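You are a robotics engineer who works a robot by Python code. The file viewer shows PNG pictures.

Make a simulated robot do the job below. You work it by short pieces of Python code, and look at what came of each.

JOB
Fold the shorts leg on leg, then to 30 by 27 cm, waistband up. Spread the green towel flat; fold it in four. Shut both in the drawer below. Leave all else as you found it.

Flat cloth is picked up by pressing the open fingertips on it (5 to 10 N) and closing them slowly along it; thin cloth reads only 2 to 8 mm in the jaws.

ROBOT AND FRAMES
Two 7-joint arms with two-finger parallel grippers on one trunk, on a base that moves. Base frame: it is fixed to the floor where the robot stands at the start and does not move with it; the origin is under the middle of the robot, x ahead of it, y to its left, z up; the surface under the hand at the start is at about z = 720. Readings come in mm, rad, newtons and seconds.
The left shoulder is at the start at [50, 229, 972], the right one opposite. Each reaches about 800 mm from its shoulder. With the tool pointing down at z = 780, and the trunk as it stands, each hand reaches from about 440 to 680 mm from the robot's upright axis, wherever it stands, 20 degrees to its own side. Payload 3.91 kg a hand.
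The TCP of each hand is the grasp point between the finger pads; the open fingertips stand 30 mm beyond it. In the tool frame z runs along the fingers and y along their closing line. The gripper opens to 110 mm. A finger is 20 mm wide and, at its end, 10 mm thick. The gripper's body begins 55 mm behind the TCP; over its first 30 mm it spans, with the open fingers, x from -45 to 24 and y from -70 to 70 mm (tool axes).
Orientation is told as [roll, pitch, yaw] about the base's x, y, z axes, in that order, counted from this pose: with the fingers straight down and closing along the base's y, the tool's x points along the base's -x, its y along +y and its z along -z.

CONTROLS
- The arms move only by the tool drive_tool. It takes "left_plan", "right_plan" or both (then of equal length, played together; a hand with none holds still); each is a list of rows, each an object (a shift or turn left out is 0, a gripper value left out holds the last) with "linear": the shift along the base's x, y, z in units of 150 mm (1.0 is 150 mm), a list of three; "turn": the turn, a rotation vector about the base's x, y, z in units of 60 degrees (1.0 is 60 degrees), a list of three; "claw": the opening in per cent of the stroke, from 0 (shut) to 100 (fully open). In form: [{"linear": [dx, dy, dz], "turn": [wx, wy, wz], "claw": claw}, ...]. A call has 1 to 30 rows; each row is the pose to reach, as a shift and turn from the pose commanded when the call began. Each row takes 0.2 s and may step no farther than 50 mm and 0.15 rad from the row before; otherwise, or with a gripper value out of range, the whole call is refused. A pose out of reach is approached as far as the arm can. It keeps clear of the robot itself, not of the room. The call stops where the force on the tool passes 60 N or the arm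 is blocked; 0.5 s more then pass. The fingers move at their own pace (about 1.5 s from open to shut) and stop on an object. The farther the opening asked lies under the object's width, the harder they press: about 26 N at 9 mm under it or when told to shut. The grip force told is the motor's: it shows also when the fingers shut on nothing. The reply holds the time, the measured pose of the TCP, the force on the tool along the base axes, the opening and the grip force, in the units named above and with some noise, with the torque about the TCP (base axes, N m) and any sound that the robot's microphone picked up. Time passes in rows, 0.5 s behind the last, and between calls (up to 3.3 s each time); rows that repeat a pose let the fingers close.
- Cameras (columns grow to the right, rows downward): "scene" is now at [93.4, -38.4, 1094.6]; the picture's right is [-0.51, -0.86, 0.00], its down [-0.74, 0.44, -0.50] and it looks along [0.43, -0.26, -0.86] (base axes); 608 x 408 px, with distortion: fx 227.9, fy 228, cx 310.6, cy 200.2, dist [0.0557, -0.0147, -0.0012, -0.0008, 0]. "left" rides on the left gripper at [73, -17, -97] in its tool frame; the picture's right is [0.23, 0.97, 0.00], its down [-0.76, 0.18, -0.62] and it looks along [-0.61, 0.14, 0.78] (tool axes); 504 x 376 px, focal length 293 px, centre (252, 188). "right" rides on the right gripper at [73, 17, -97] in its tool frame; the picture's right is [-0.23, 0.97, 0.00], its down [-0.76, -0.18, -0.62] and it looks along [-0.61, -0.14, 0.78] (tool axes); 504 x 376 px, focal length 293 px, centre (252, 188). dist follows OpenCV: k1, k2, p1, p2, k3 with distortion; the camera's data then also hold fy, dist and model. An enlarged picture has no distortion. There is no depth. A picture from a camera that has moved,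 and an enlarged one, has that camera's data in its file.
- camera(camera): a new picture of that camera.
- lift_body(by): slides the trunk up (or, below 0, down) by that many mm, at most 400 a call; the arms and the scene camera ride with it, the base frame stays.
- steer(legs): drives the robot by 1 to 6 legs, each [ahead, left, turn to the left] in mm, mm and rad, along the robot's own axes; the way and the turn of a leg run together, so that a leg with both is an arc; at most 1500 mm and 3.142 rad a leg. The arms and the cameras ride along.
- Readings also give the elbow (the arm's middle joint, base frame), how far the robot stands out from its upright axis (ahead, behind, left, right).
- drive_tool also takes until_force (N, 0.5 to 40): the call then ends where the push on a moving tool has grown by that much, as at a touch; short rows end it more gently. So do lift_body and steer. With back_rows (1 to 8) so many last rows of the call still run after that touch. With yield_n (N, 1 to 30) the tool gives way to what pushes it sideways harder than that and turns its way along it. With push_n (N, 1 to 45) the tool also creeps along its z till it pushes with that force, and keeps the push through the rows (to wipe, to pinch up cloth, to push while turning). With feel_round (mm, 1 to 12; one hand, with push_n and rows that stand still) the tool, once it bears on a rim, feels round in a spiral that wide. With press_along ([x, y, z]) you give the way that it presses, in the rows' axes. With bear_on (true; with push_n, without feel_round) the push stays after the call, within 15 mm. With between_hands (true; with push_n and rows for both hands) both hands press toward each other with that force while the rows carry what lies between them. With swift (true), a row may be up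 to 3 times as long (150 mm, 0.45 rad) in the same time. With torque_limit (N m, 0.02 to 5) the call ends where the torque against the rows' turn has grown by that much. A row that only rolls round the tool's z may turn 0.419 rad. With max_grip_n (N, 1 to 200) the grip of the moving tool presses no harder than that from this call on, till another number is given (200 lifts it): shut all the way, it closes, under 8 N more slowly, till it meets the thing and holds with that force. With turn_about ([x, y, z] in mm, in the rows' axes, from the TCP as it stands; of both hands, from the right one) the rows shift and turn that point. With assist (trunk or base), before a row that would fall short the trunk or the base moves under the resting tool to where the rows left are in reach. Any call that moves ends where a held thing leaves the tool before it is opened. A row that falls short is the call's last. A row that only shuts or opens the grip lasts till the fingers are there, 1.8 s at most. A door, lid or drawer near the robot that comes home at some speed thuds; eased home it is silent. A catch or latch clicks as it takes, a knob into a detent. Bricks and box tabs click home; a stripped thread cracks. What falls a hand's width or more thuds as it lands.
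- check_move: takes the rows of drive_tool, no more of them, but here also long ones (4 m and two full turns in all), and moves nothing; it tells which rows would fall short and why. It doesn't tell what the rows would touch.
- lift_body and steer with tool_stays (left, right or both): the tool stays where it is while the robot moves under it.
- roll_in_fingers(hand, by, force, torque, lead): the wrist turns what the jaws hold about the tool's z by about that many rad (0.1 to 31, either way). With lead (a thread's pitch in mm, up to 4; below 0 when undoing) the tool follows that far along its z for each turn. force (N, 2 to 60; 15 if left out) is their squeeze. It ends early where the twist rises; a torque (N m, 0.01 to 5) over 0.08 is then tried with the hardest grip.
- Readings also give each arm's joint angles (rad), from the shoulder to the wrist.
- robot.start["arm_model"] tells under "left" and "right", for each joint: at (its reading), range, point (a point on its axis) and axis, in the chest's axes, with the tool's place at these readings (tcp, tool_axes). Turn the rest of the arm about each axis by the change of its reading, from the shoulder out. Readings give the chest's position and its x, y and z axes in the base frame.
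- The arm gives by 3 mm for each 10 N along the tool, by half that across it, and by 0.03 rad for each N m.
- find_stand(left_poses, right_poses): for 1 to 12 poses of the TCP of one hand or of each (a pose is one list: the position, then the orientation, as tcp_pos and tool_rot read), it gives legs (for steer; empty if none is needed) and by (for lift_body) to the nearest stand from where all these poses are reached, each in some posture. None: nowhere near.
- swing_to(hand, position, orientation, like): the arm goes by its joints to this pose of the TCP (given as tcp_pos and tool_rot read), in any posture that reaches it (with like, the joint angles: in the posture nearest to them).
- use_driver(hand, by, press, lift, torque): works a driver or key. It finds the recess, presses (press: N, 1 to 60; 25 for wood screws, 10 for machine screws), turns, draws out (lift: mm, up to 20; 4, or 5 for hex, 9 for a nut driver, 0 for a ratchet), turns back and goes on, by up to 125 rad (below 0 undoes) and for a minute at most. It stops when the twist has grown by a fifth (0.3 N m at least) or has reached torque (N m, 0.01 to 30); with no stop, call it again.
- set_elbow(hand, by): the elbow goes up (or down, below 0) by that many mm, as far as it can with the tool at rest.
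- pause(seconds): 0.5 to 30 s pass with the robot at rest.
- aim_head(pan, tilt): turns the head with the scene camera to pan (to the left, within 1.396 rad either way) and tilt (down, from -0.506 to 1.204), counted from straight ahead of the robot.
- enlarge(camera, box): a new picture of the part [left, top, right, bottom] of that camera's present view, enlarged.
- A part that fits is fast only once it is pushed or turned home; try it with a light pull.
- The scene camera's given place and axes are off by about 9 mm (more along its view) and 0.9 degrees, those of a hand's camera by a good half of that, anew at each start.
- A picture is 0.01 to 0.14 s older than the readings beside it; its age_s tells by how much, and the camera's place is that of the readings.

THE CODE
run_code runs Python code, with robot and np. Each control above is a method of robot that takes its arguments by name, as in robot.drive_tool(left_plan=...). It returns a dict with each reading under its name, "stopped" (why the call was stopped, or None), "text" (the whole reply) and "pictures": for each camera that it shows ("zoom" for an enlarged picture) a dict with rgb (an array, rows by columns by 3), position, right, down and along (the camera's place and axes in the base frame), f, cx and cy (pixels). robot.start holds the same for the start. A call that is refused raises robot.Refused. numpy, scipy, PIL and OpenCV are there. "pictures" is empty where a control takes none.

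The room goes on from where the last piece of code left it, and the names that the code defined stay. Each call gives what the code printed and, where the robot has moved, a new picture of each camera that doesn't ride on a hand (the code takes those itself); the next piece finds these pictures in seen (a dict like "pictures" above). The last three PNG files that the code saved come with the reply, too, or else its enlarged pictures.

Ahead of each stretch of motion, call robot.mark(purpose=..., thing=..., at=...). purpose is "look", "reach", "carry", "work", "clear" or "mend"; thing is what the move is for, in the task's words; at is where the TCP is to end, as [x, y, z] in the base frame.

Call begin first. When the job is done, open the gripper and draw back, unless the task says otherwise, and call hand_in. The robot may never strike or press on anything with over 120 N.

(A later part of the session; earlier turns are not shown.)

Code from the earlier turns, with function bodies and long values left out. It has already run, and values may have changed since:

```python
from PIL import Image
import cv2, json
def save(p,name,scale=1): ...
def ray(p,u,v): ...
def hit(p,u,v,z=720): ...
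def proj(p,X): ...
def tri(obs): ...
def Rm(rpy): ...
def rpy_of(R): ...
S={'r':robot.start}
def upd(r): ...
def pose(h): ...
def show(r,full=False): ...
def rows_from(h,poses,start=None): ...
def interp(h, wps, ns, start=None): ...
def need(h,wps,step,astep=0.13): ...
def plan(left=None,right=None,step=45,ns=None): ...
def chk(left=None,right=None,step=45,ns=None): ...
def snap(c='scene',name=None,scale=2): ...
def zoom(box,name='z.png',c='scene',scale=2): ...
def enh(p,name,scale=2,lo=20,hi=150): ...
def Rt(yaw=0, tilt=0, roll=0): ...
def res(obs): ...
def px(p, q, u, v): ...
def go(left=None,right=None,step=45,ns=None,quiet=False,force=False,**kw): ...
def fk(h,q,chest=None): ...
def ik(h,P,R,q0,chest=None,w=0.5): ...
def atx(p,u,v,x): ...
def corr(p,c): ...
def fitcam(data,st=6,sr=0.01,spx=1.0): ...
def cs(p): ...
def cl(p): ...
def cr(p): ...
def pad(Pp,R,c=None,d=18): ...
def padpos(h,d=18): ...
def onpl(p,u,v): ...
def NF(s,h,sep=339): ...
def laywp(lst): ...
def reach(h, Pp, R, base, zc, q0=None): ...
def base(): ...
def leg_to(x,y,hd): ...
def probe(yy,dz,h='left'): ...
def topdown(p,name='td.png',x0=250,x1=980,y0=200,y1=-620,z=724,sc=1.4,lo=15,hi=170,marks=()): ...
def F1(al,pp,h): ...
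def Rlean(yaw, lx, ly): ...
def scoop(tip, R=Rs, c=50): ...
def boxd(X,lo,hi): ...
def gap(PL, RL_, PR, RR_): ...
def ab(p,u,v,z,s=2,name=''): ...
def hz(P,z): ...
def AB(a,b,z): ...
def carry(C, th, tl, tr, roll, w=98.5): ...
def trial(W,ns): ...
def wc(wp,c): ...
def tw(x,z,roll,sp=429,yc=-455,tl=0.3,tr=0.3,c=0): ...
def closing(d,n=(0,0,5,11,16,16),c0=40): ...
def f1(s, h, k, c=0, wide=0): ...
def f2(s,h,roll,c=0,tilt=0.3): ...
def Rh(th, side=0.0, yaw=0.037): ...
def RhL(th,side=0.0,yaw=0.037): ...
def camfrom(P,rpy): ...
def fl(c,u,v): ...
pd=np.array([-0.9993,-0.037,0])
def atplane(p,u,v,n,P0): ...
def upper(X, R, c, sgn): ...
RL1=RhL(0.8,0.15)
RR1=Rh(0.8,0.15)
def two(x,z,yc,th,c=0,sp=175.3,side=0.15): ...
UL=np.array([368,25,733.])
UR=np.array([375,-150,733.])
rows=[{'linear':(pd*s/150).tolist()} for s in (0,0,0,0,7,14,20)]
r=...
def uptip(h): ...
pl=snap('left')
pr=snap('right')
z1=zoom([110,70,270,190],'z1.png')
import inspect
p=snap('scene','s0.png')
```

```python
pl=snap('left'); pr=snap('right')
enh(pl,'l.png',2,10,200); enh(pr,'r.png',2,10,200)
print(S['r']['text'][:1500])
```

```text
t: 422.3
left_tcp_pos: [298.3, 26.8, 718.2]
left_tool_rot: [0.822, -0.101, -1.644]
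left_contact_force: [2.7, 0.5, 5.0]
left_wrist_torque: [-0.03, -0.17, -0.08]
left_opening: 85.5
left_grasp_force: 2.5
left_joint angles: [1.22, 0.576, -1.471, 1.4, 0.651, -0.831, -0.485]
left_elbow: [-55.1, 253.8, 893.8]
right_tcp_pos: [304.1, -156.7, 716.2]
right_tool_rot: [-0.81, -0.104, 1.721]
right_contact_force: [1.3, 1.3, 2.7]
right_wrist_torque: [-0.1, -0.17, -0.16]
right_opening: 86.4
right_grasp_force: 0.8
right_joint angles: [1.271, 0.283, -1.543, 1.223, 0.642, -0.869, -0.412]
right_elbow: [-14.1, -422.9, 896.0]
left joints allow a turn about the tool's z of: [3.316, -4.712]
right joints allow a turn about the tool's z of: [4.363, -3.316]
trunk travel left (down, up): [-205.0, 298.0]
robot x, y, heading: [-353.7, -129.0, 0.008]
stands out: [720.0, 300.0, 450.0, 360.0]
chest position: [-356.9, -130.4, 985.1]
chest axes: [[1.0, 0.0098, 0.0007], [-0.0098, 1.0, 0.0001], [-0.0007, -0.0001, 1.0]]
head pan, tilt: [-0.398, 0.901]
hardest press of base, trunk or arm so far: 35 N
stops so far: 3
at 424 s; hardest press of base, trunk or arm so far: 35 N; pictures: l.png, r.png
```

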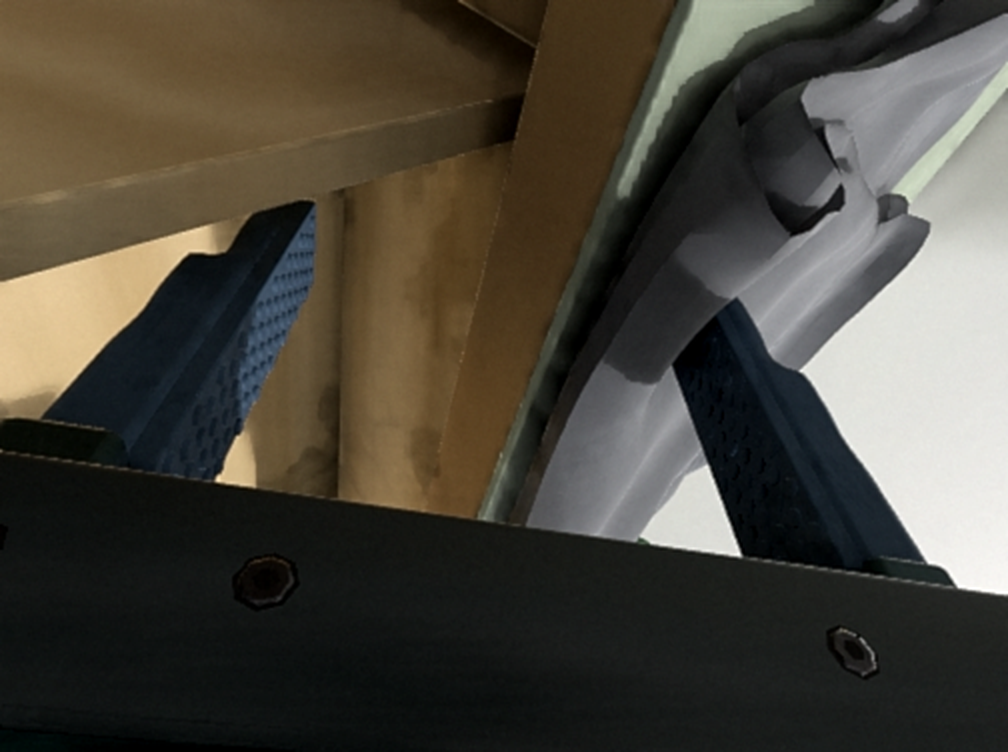

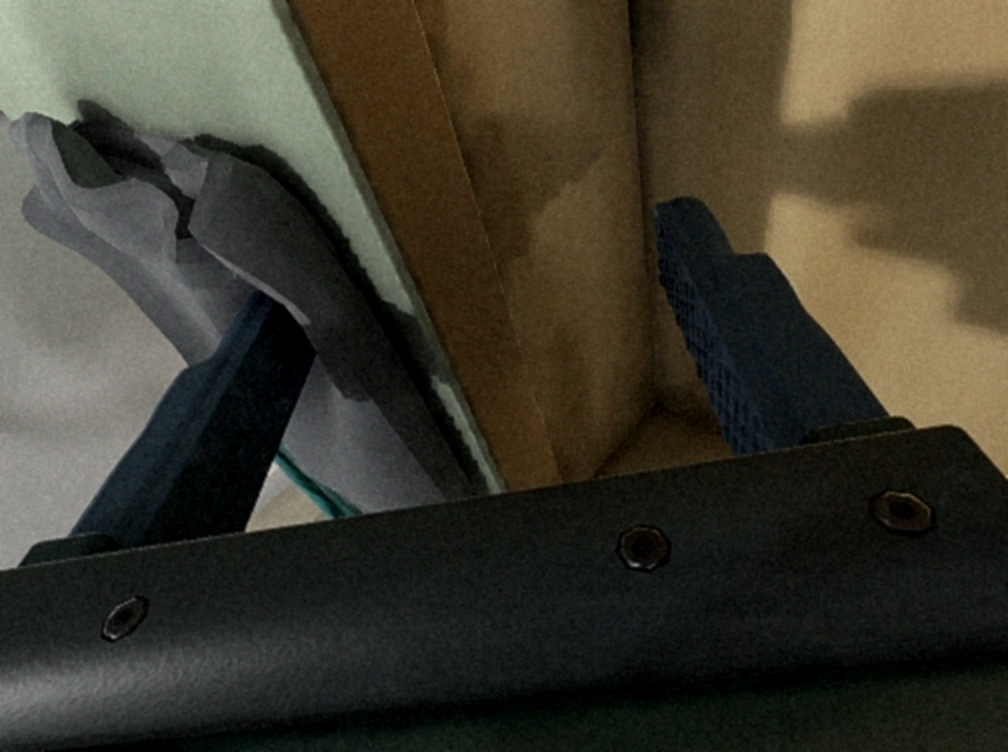

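```python
robot.mark(purpose='work',thing='shorts',at=[270,26,718])
def rowsd(d,L,n): return [{'linear':(d*L*(i+1)/n/150).tolist()} for i in range(n)]
r=upd(robot.drive_tool(left_plan=rowsd(pd,28,4),right_plan=rowsd(pd,30,4),push_n=6,press_along=[0,0,-1]))
show(r); print(r['stopped'],uptip('left'),uptip('right'))
pl=snap('left'); pr=snap('right')
enh(pl,'l.png',2,10,200); enh(pr,'r.png',2,10,200)
p=snap('scene'); topdown(cs(p),'td.png',x0=200,x1=700,y0=200,y1=-620,z=724,sc=1.4)
```

```text
t 424.9 stopped: None
  left [270.5  25.9 717.8] [ 0.822 -0.101 -1.644] F [2.4, 0.4, 5.8] open 85.8 g 2.9 elb [-67. 269. 891.]
  right [ 274.8 -158.1  714.9] [-0.815 -0.105  1.723] F [2.1, 1.8, 4.9] open 87.0 g 2.6 elb [ -20. -442.  891.]
  base [-353.7, -129.0, 0.008] chest [-357.0, -130.4, 985.1]
  > left joints allow a turn about the tool's z of: [3.491, -4.712]
  > right joints allow a turn about the tool's z of: [4.538, -3.491]
  > hardest press of base, trunk or arm so far: 35 N
  > stops so far: 3
None [321.6238266   23.26313145 728.74583383] [ 326.04580634 -151.41425333  725.91898927]
at 425 s; hardest press of base, trunk or arm so far: 35 N; pictures: scene, l.png, r.png, td.png
```

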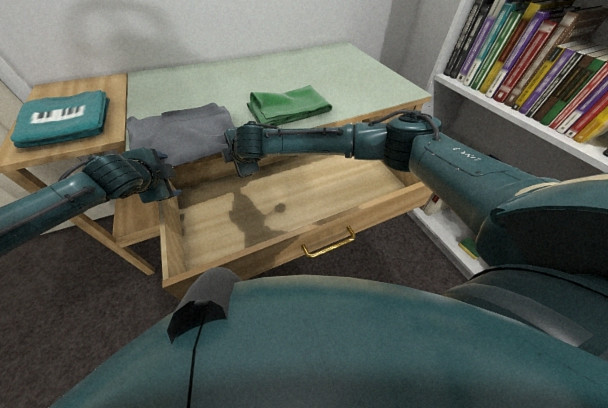

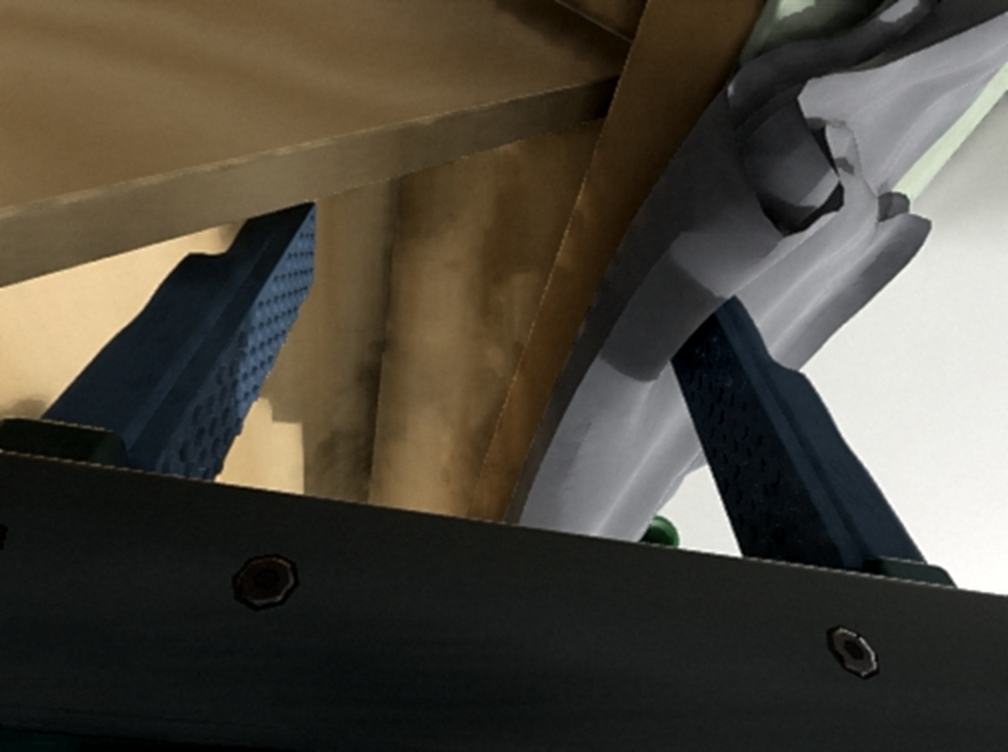

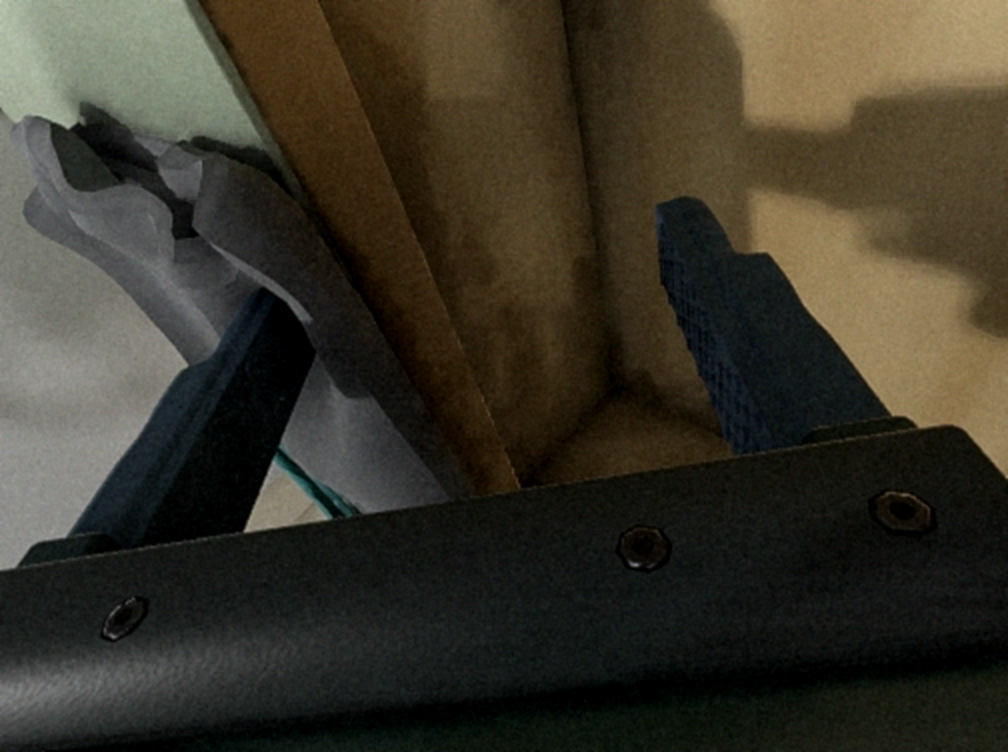

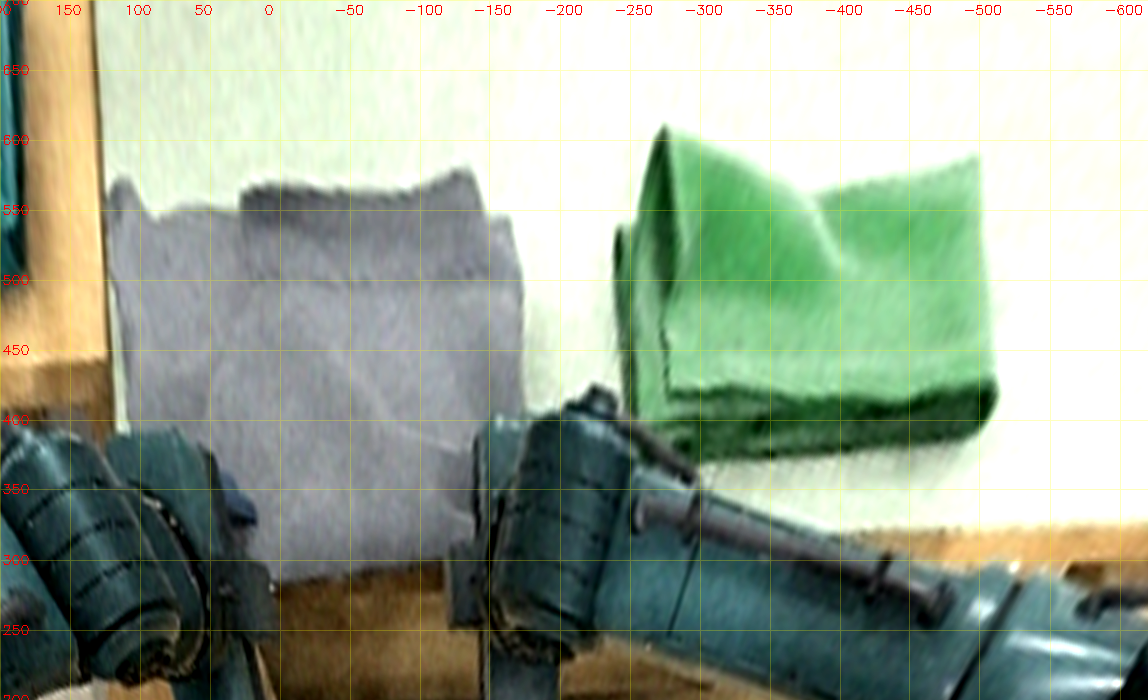

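```python
z=zoom([130,110,270,204],None)
enh(z,'z.png',2,10,200)
def overlay(p,pts,name,scale=2,lo=10,hi=200,lines=()):
    a=(np.clip((p['rgb'].astype(float)-lo)/(hi-lo),0,1)*255).astype(np.uint8)
    a=cv2.resize(a,None,fx=scale,fy=scale,interpolation=cv2.INTER_CUBIC).copy()
    for L,col in lines:
        q=proj(p,np.array(L,float))*scale
        for i in range(len(q)-1):
            if np.all(np.abs(q[i])<5000) and np.all(np.abs(q[i+1])<5000): cv2.line(a,tuple(int(v) for v in q[i]),tuple(int(v) for v in q[i+1]),col,1)
    for P in pts:
        q=proj(p,np.array([P],float))[0]*scale; cv2.circle(a,(int(q[0]),int(q[1])),4,(255,0,0),1)
    Image.fromarray(a).save(name)
def edge(x0,z,ys): return [[x0-0.037*(y+150),y,z] for y in ys]
ysR=np.linspace(-190,-40,16); ysL=np.linspace(110,-60,16)
overlay(cr(pr),[uptip('right')],'r.png',lines=[(edge(316,719.3,ysR),(255,0,0)),(edge(316,697,ysR),(255,128,0)),(edge(300,727,ysR),(0,255,0)),(edge(285,727,ysR),(0,255,255))])
overlay(cl(pl),[uptip('left')],'l.png',lines=[(edge(316,719.3,ysL),(255,0,0)),(edge(316,697,ysL),(255,128,0)),(edge(300,727,ysL),(0,255,0)),(edge(285,727,ysL),(0,255,255))])
```

```text
at 425 s; hardest press of base, trunk or arm so far: 35 N; pictures: z.png, r.png, l.png
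```

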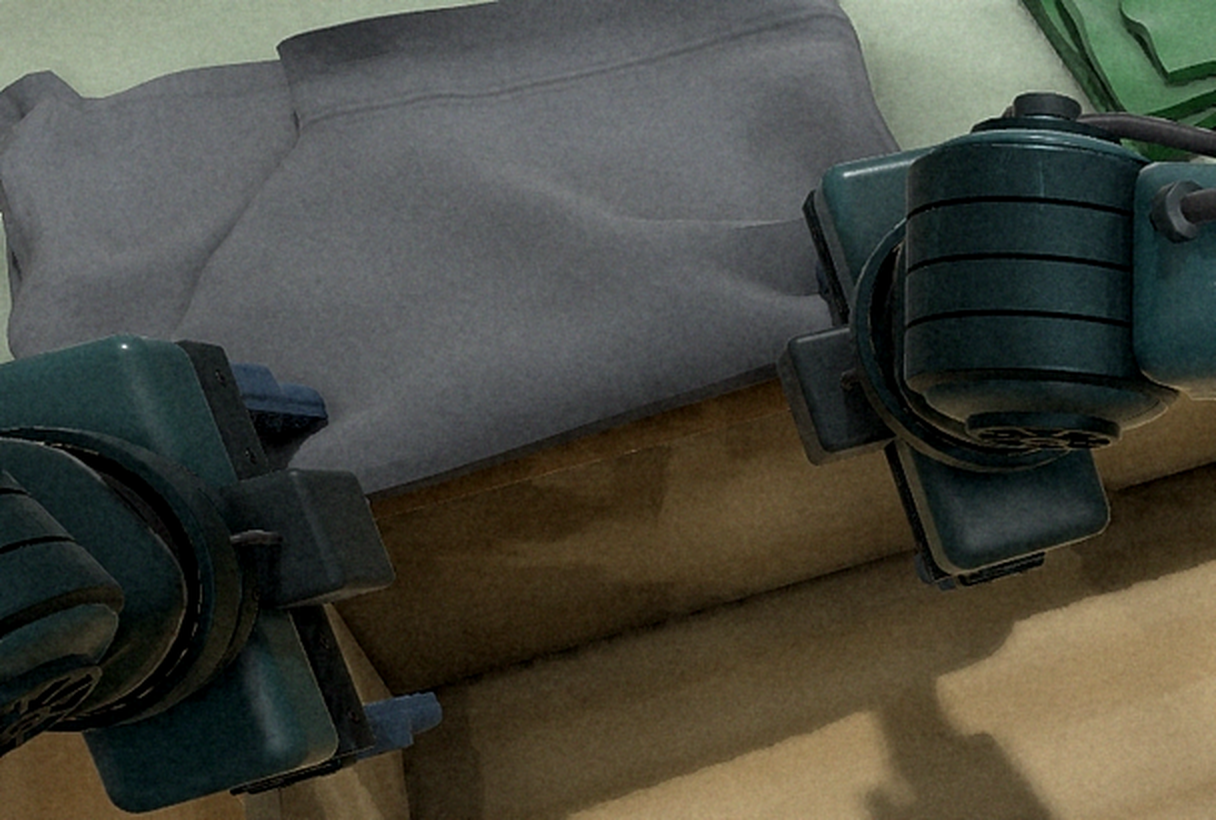

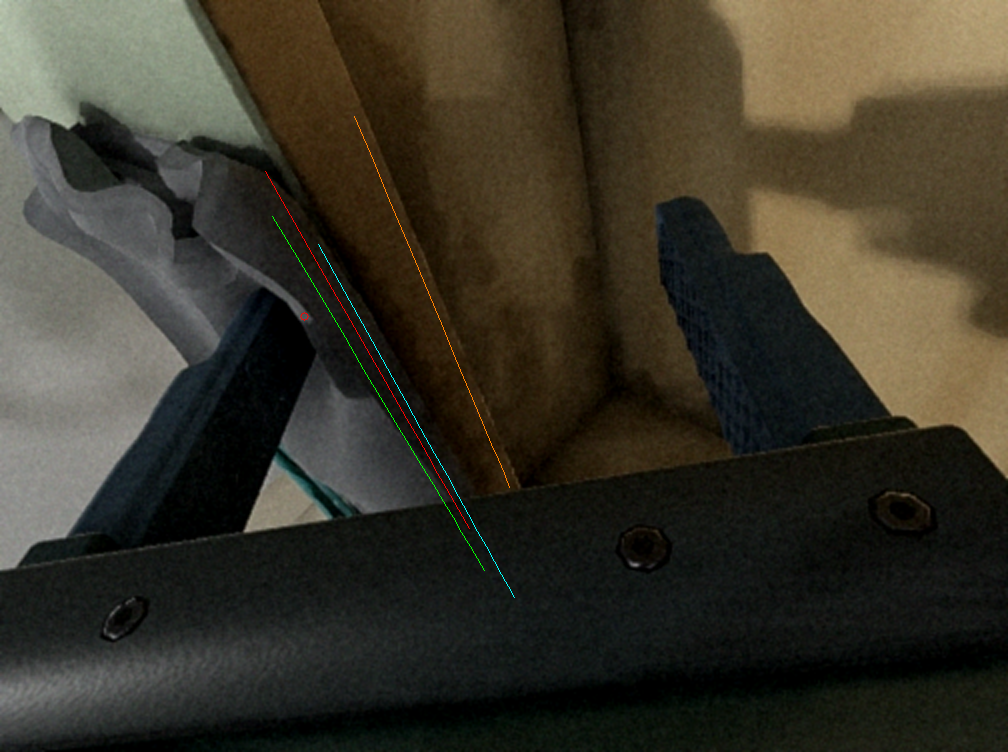

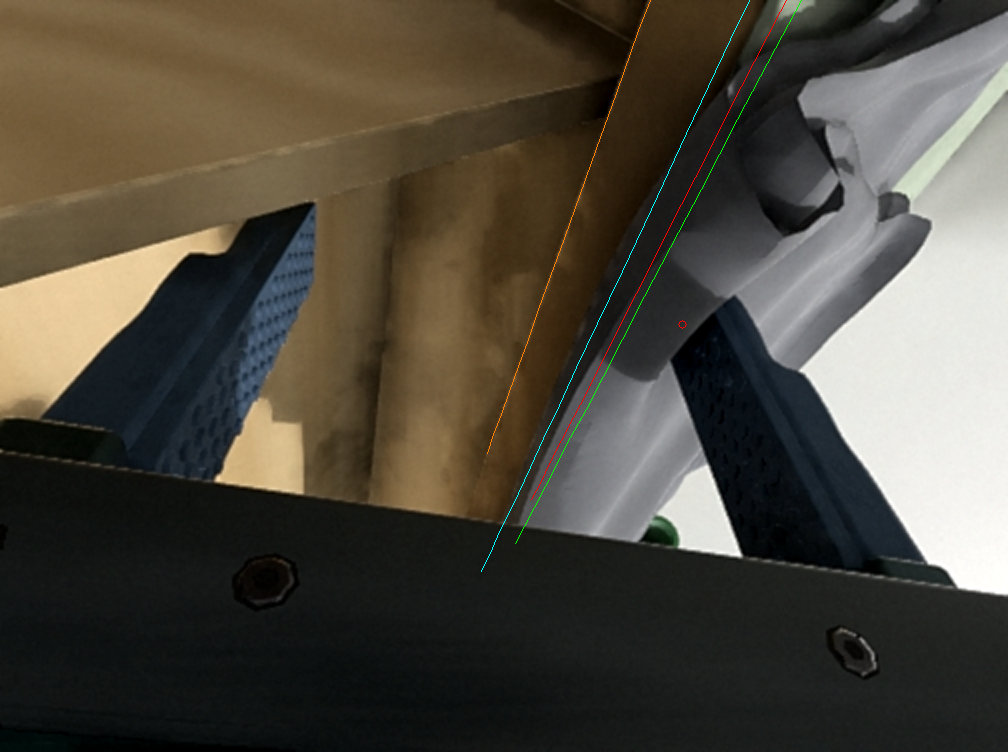

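```python
robot.mark(purpose='work',thing='shorts',at=[263,26,718])
r=upd(robot.drive_tool(left_plan=rowsd(pd,7,2),right_plan=rowsd(pd,12,2)))
show(r); print(r['stopped'],uptip('left'),uptip('right'))
pl=snap('left'); pr=snap('right')
enh(pl,'l.png',2,10,200); enh(pr,'r.png',2,10,200)
p=snap('scene'); topdown(cs(p),'td.png',x0=200,x1=700,y0=200,y1=-620,z=724,sc=1.4)
```

```text
t 425.8 stopped: None
  left [263.3  25.5 717.8] [ 0.822 -0.1   -1.644] F [1.5, 0.4, 5.5] open 85.5 g 2.6 elb [-70. 273. 890.]
  right [ 261.8 -158.3  714.6] [-0.813 -0.105  1.723] F [0.8, 1.8, 4.0] open 86.7 g 1.7 elb [ -23. -449.  889.]
  base [-353.8, -129.0, 0.008] chest [-357.1, -130.4, 985.1]
  > left joints allow a turn about the tool's z of: [3.491, -4.712]
  > right joints allow a turn about the tool's z of: [4.363, -3.491]
  > hardest press of base, trunk or arm so far: 35 N
  > stops so far: 3
None [314.32038357  22.84874285 728.63761026] [ 312.96232783 -151.60454634  725.40784951]
at 426 s; hardest press of base, trunk or arm so far: 35 N; pictures: scene, l.png, r.png, td.png
```

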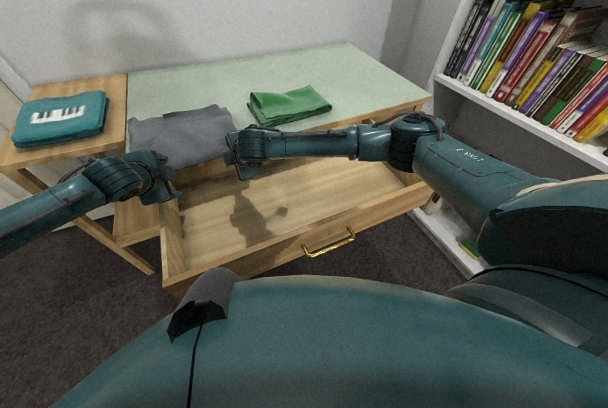

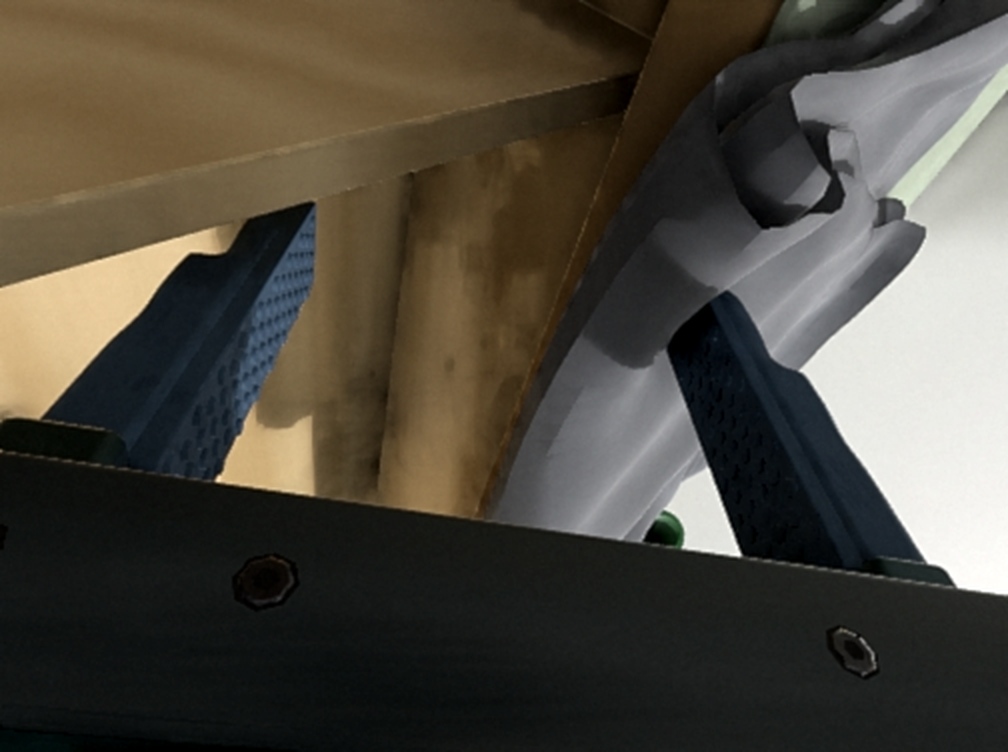

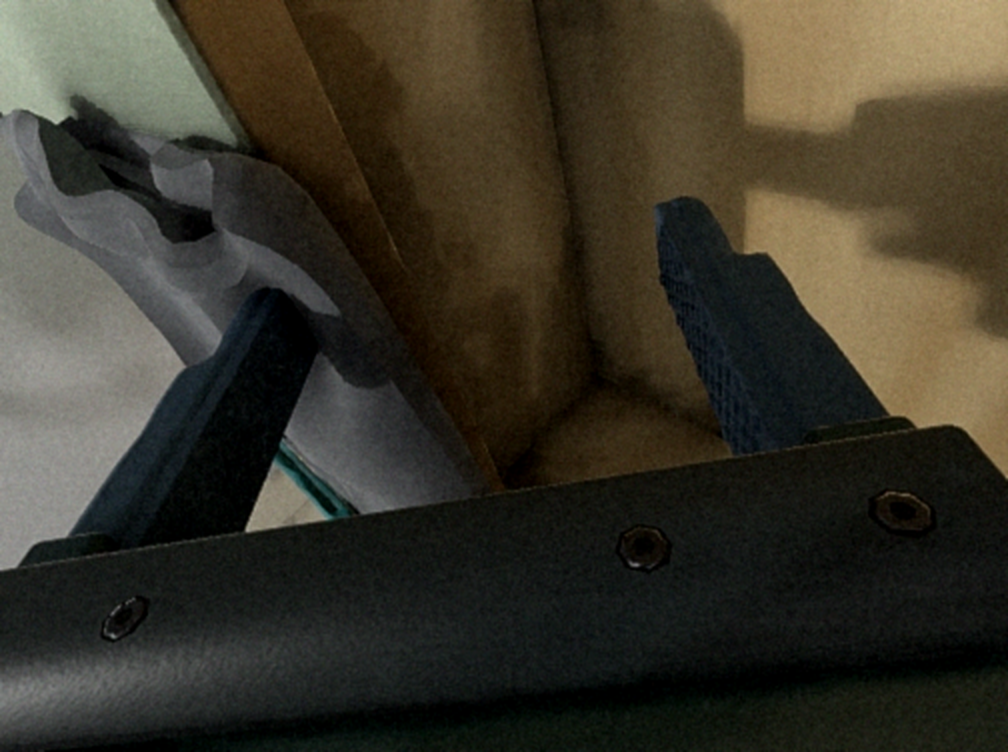

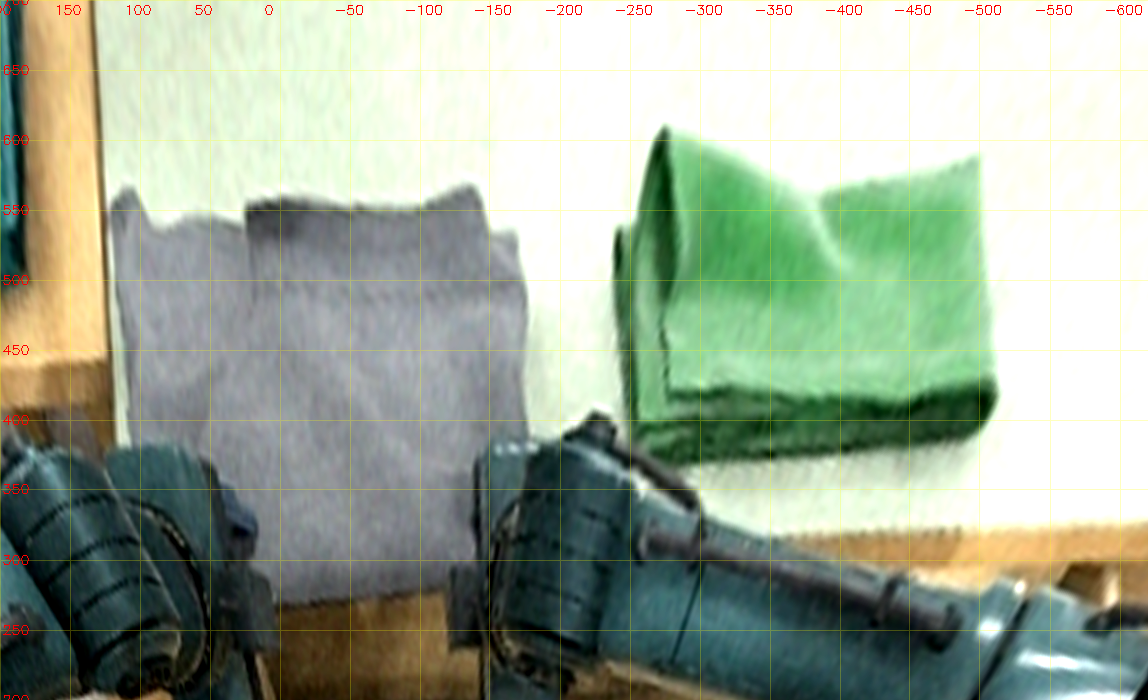

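```python
robot.mark(purpose='reach',thing='shorts',at=[290,26,747])
def clamp_rows(h,tot,c0):
    P,R=pose(h); a=R[:,1]*(1 if h=='left' else -1); zt=R[:,2]
    ss=np.linspace(0,tot,7)[1:].tolist()+[tot+1]*3
    cs_=[c0]+np.linspace(c0,6,7)[1:-1].tolist()+[0,0,0]
    return [{'linear':((a*s-zt*1.5*min(1,s/20))/150).tolist(),'claw':float(c)} for s,c in zip(ss,cs_)]
r=upd(robot.drive_tool(left_plan=clamp_rows('left',39,78),right_plan=clamp_rows('right',40,78)))
show(r); print(r['stopped'],padpos('left',30),padpos('right',30))
pl=snap('left'); pr=snap('right')
enh(pl,'l.png',2,10,200); enh(pr,'r.png',2,10,200)
z=zoom([115,95,275,202],None); enh(z,'z.png',2,10,200)
```

```text
t 428.2 stopped: None
  left [287.1  26.3 747. ] [ 0.808 -0.106 -1.644] F [-3.0, 0.0, 3.6] open 13.5 g 25.0 elb [-58. 264. 905.]
  right [ 288.5 -157.   745. ] [-0.815 -0.107  1.726] F [-1.2, 1.9, 4.4] open 7.5 g 26.1 elb [ -15. -438.  905.]
  base [-353.8, -129.0, 0.008] chest [-357.3, -130.4, 985.1]
  > left joints allow a turn about the tool's z of: [3.316, -4.712]
  > right joints allow a turn about the tool's z of: [4.363, -3.316]
  > hardest press of base, trunk or arm so far: 35 N
  > stops so far: 3
None [308.56872015  22.52661346 726.38797416] [ 309.72966856 -151.45419054  724.54162347]
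at 429 s; hardest press of base, trunk or arm so far: 35 N; pictures: scene, l.png, r.png, z.png
```

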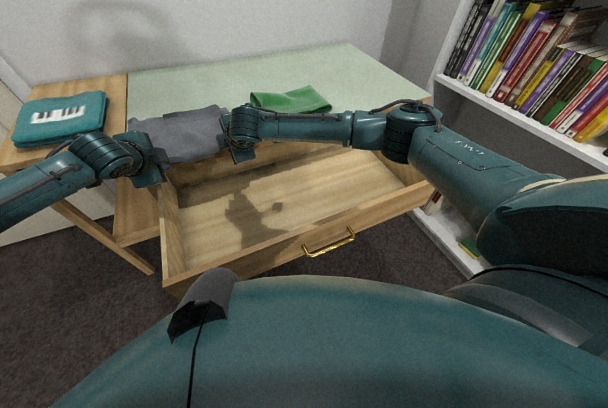

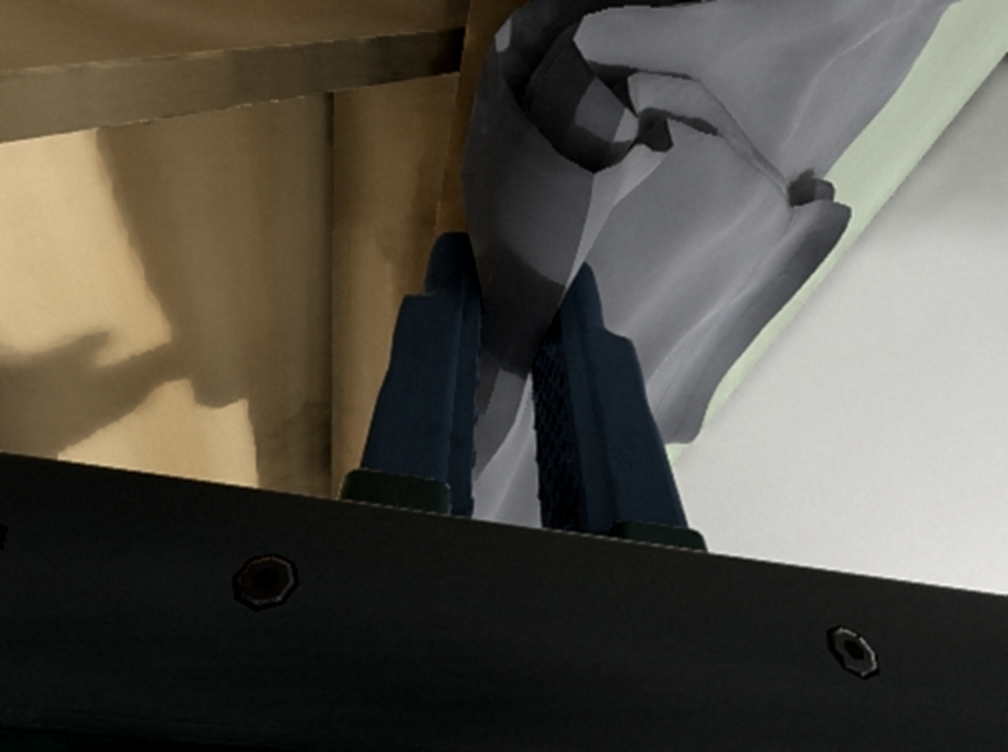

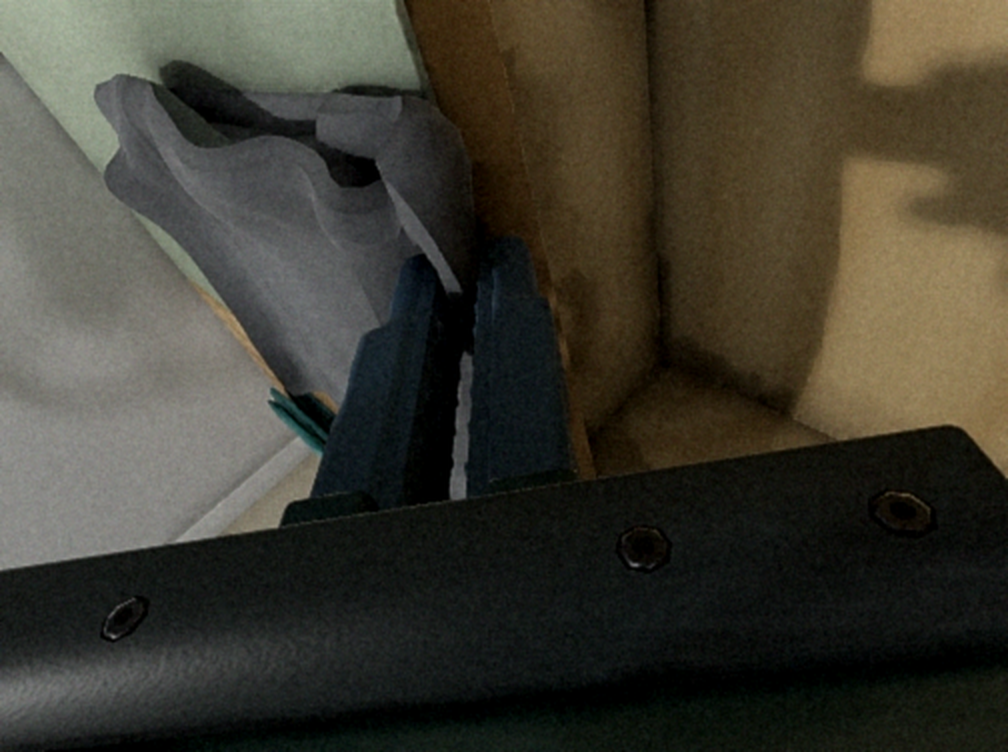

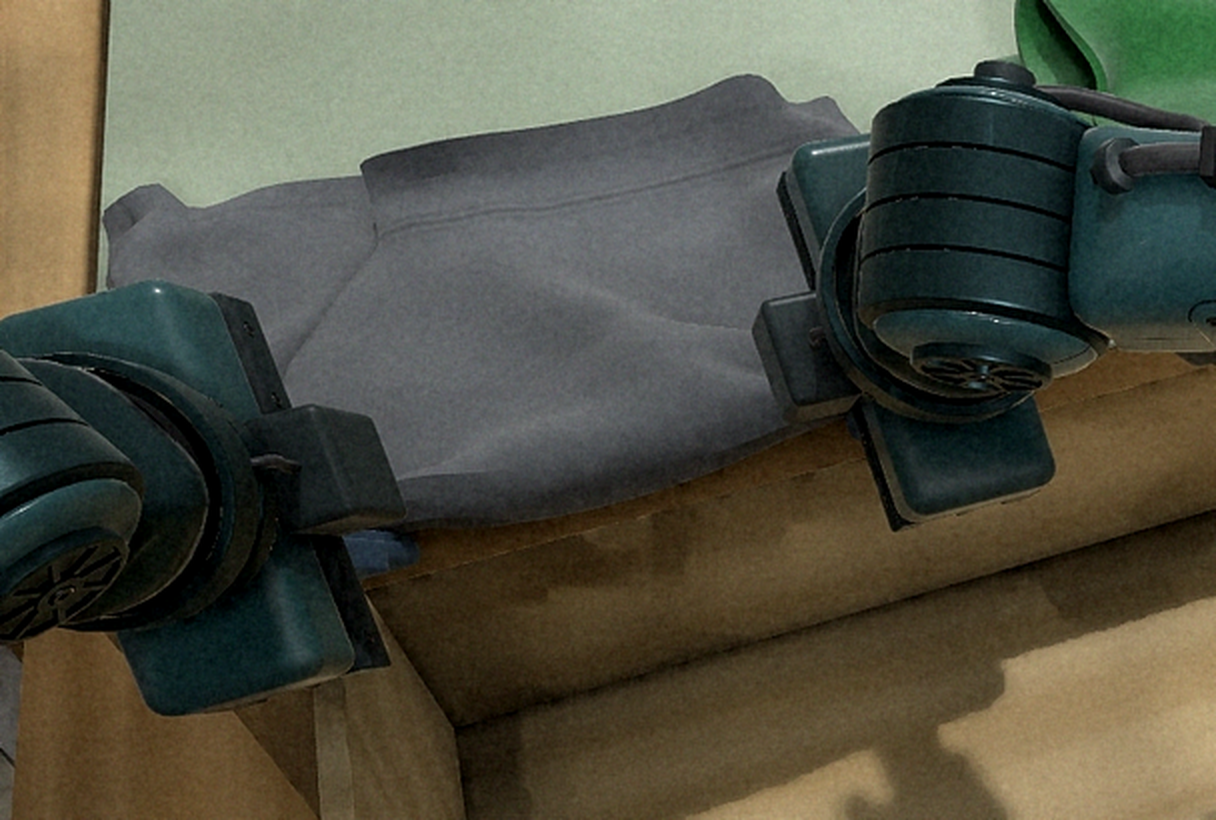

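```python
robot.mark(purpose='carry',thing='shorts',at=[281,-68,1010])
sp=174.5
W=[two(306,790,-64.5,0.65,0,sp),two(303,890,-68,0.42,0,sp),two(298,970,-90,0.3,0,sp),two(293,985,-135,0.3,0,sp),two(290,985,-160,0.3,0,sp)]
r=go(left=[w[0] for w in W],right=[w[1] for w in W],ns=[3,4,4,3,3])
print(r['stopped'],padpos('left',30),padpos('right',30))
pl=snap('left'); pr=snap('right')
enh(pl,'l.png',2,10,200); enh(pr,'r.png',2,10,200)
p=snap('scene'); enh(p,'s.png',2,10,220)
```

```text
t 432.4 stopped: None
  left [ 279.1  -68.5 1009.5] [ 0.304 -0.14  -1.578] F [0.2, -0.7, -1.1] open 11.7 g 26.2 elb [ -10.  106. 1070.]
  right [ 285.6 -252.  1009.9] [-0.293 -0.141  1.648] F [0.2, 1.6, -1.8] open 6.9 g 25.9 elb [  -8. -410. 1064.]
  base [-353.8, -129.0, 0.008] chest [-356.3, -130.3, 985.5]
  > left joints allow a turn about the tool's z of: [1.92, -3.84]
  > right joints allow a turn about the tool's z of: [4.014, -1.92]
  > hardest press of base, trunk or arm so far: 35 N
  > stops so far: 3
None [288.05116869 -72.55892441 981.1556582 ] [ 293.92765082 -247.30741615  981.46358165]
at 434 s; hardest press of base, trunk or arm so far: 35 N; pictures: scene, l.png, r.png, s.png
```

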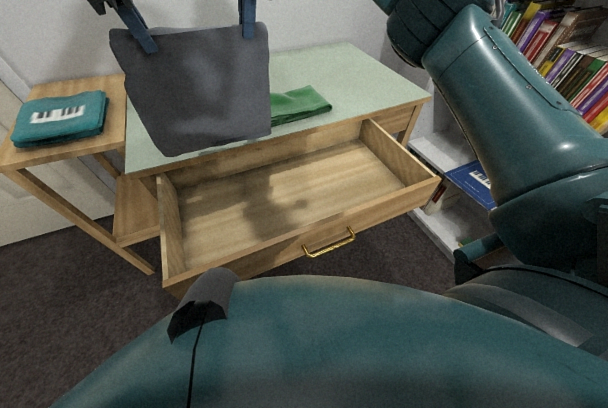

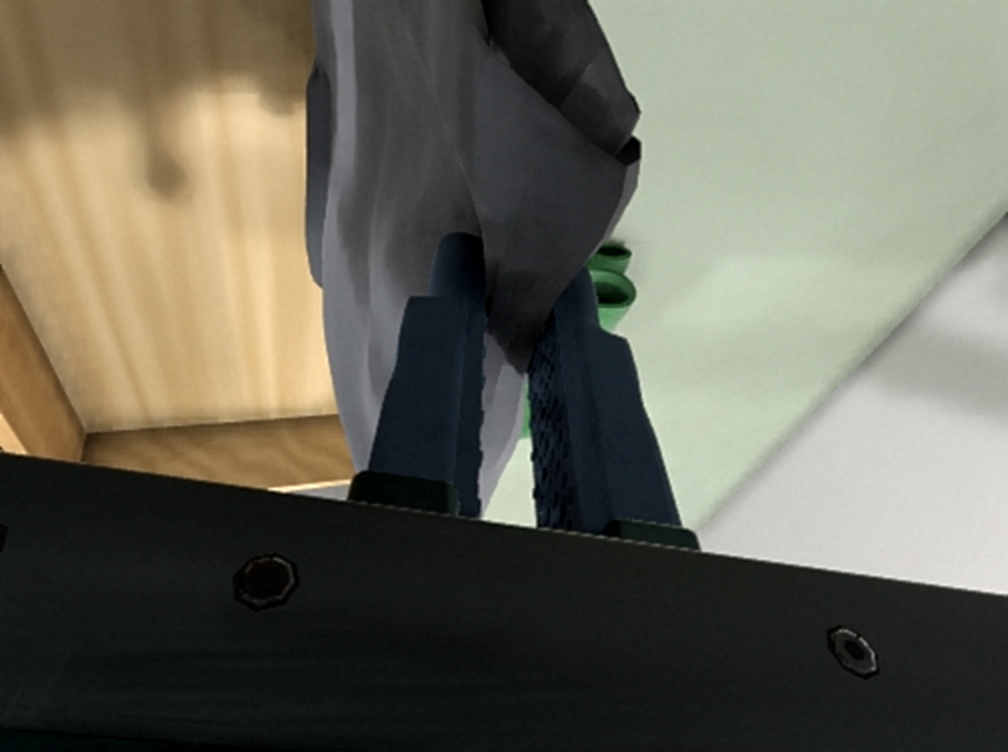

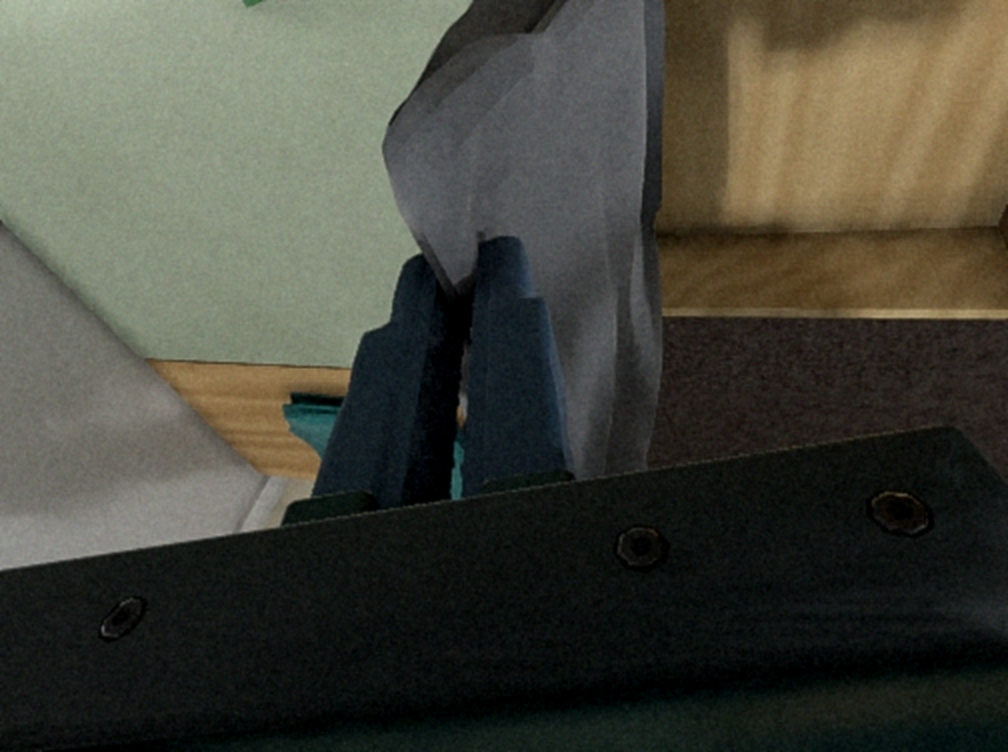

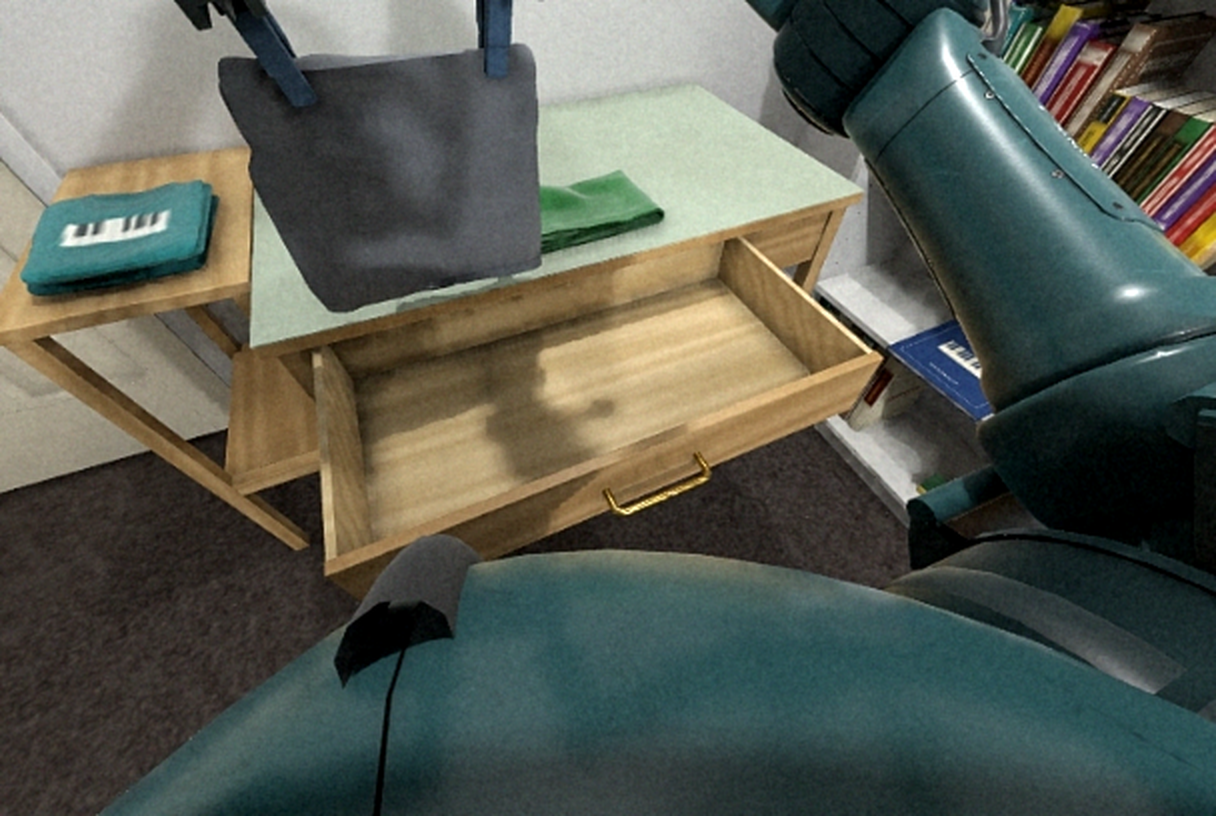

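```python
z=zoom([90,10,310,158],None); enh(z,'z.png',2,10,200)
pc=cs(p)
print(pc['position'])
for x in (270,285,300):
    print(x,[atx(pc,u/2,v/2,x).round(0) for u,v in [(332,310),(430,288),(540,266),(220,60),(526,44),(248,150),(538,100),(303,104),(497,77)]])
```

```text
[-262.0857668  -151.68935778 1136.33584511]
270 [array([270.,   1., 771.]), array([ 270., -112.,  774.]), array([ 270., -254.,  772.]), array([ 270.,  -28., 1011.]), array([ 270., -273., 1006.]), array([270., -11., 947.]), array([ 270., -278.,  961.]), array([270., -70., 977.]), array([ 270., -241.,  983.])]
285 [array([285.,   5., 761.]), array([ 285., -111.,  763.]), array([ 285., -257.,  762.]), array([ 285.,  -24., 1008.]), array([ 285., -276., 1002.]), array([285.,  -7., 942.]), array([ 285., -281.,  956.]), array([285., -67., 973.]), array([ 285., -243.,  979.])]
300 [array([300.,   9., 750.]), array([ 300., -110.,  753.]), array([ 300., -260.,  751.]), array([ 300.,  -21., 1004.]), array([ 300., -280.,  998.]), array([300.,  -3., 937.]), array([ 300., -285.,  951.]), array([300., -65., 968.]), array([ 300., -246.,  975.])]
at 436 s; hardest press of base, trunk or arm so far: 35 N; pictures: z.png
```

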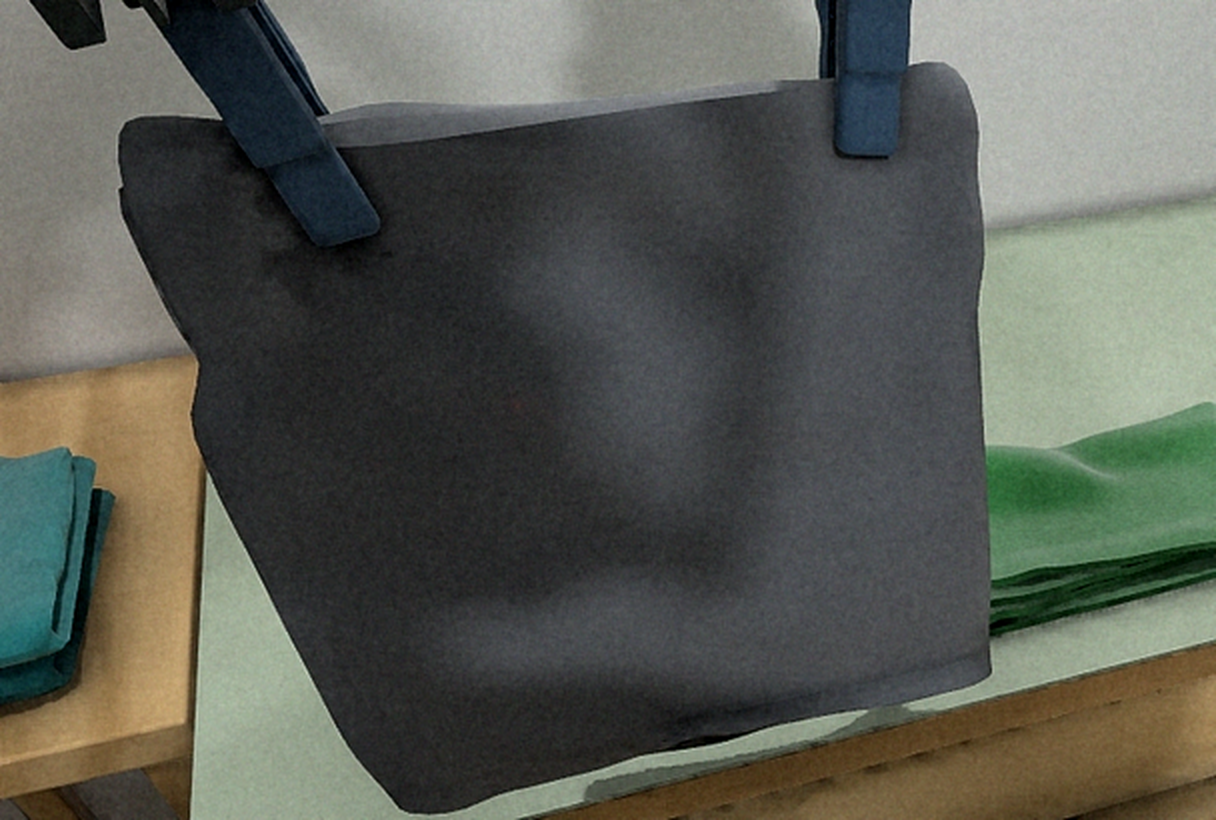

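```python
robot.mark(purpose='carry',thing='shorts',at=[290,-68,860])
W=[two(276,968,-160,0.25,0,sp),two(276,915,-160,0.25,0,sp),two(290,865,-160,0.3,0,sp),two(299,838,-160,0.3,0,sp)]
W2=[two(270,815,-160,0.35,0,sp),two(180,724,-161,0.3,0,sp),two(82,624,-163,0.0,0,sp)]
print(robot.check_move(**plan([w[0] for w in W+W2],[w[1] for w in W+W2],45,[2,2,2,2,2,5,6]))['text'][:400])
r=go(left=[w[0] for w in W],right=[w[1] for w in W],ns=[2,3,3,2])
print(r['stopped'],padpos('left',30),padpos('right',30))
pl=snap('left'); pr=snap('right')
enh(pl,'l.png',2,10,200); enh(pr,'r.png',2,10,200)
z=zoom([120,80,340,228],None); enh(z,'z.png',2,10,200)
```

```text
every row is in reach
t 438.6 stopped: None
  left [286.5 -68.8 868. ] [ 0.298 -0.142 -1.579] F [-0.1, -0.3, -1.2] open 11.7 g 25.9 elb [ -1. 140. 992.]
  right [ 293.7 -252.3  867.2] [-0.304 -0.139  1.653] F [-0.2, 1.8, -1.4] open 6.9 g 25.7 elb [  -6. -445.  984.]
  base [-353.8, -129.0, 0.008] chest [-356.4, -130.1, 986.2]
  > left joints allow a turn about the tool's z of: [2.094, -3.84]
  > right joints allow a turn about the tool's z of: [4.014, -1.92]
  > hardest press of base, trunk or arm so far: 35 N
  > stops so far: 3
None [295.2746771  -72.93069425 839.6108752 ] [ 302.32419885 -247.61002813  838.85167804]
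at 440 s; hardest press of base, trunk or arm so far: 35 N; pictures: scene, l.png, r.png, z.png
```

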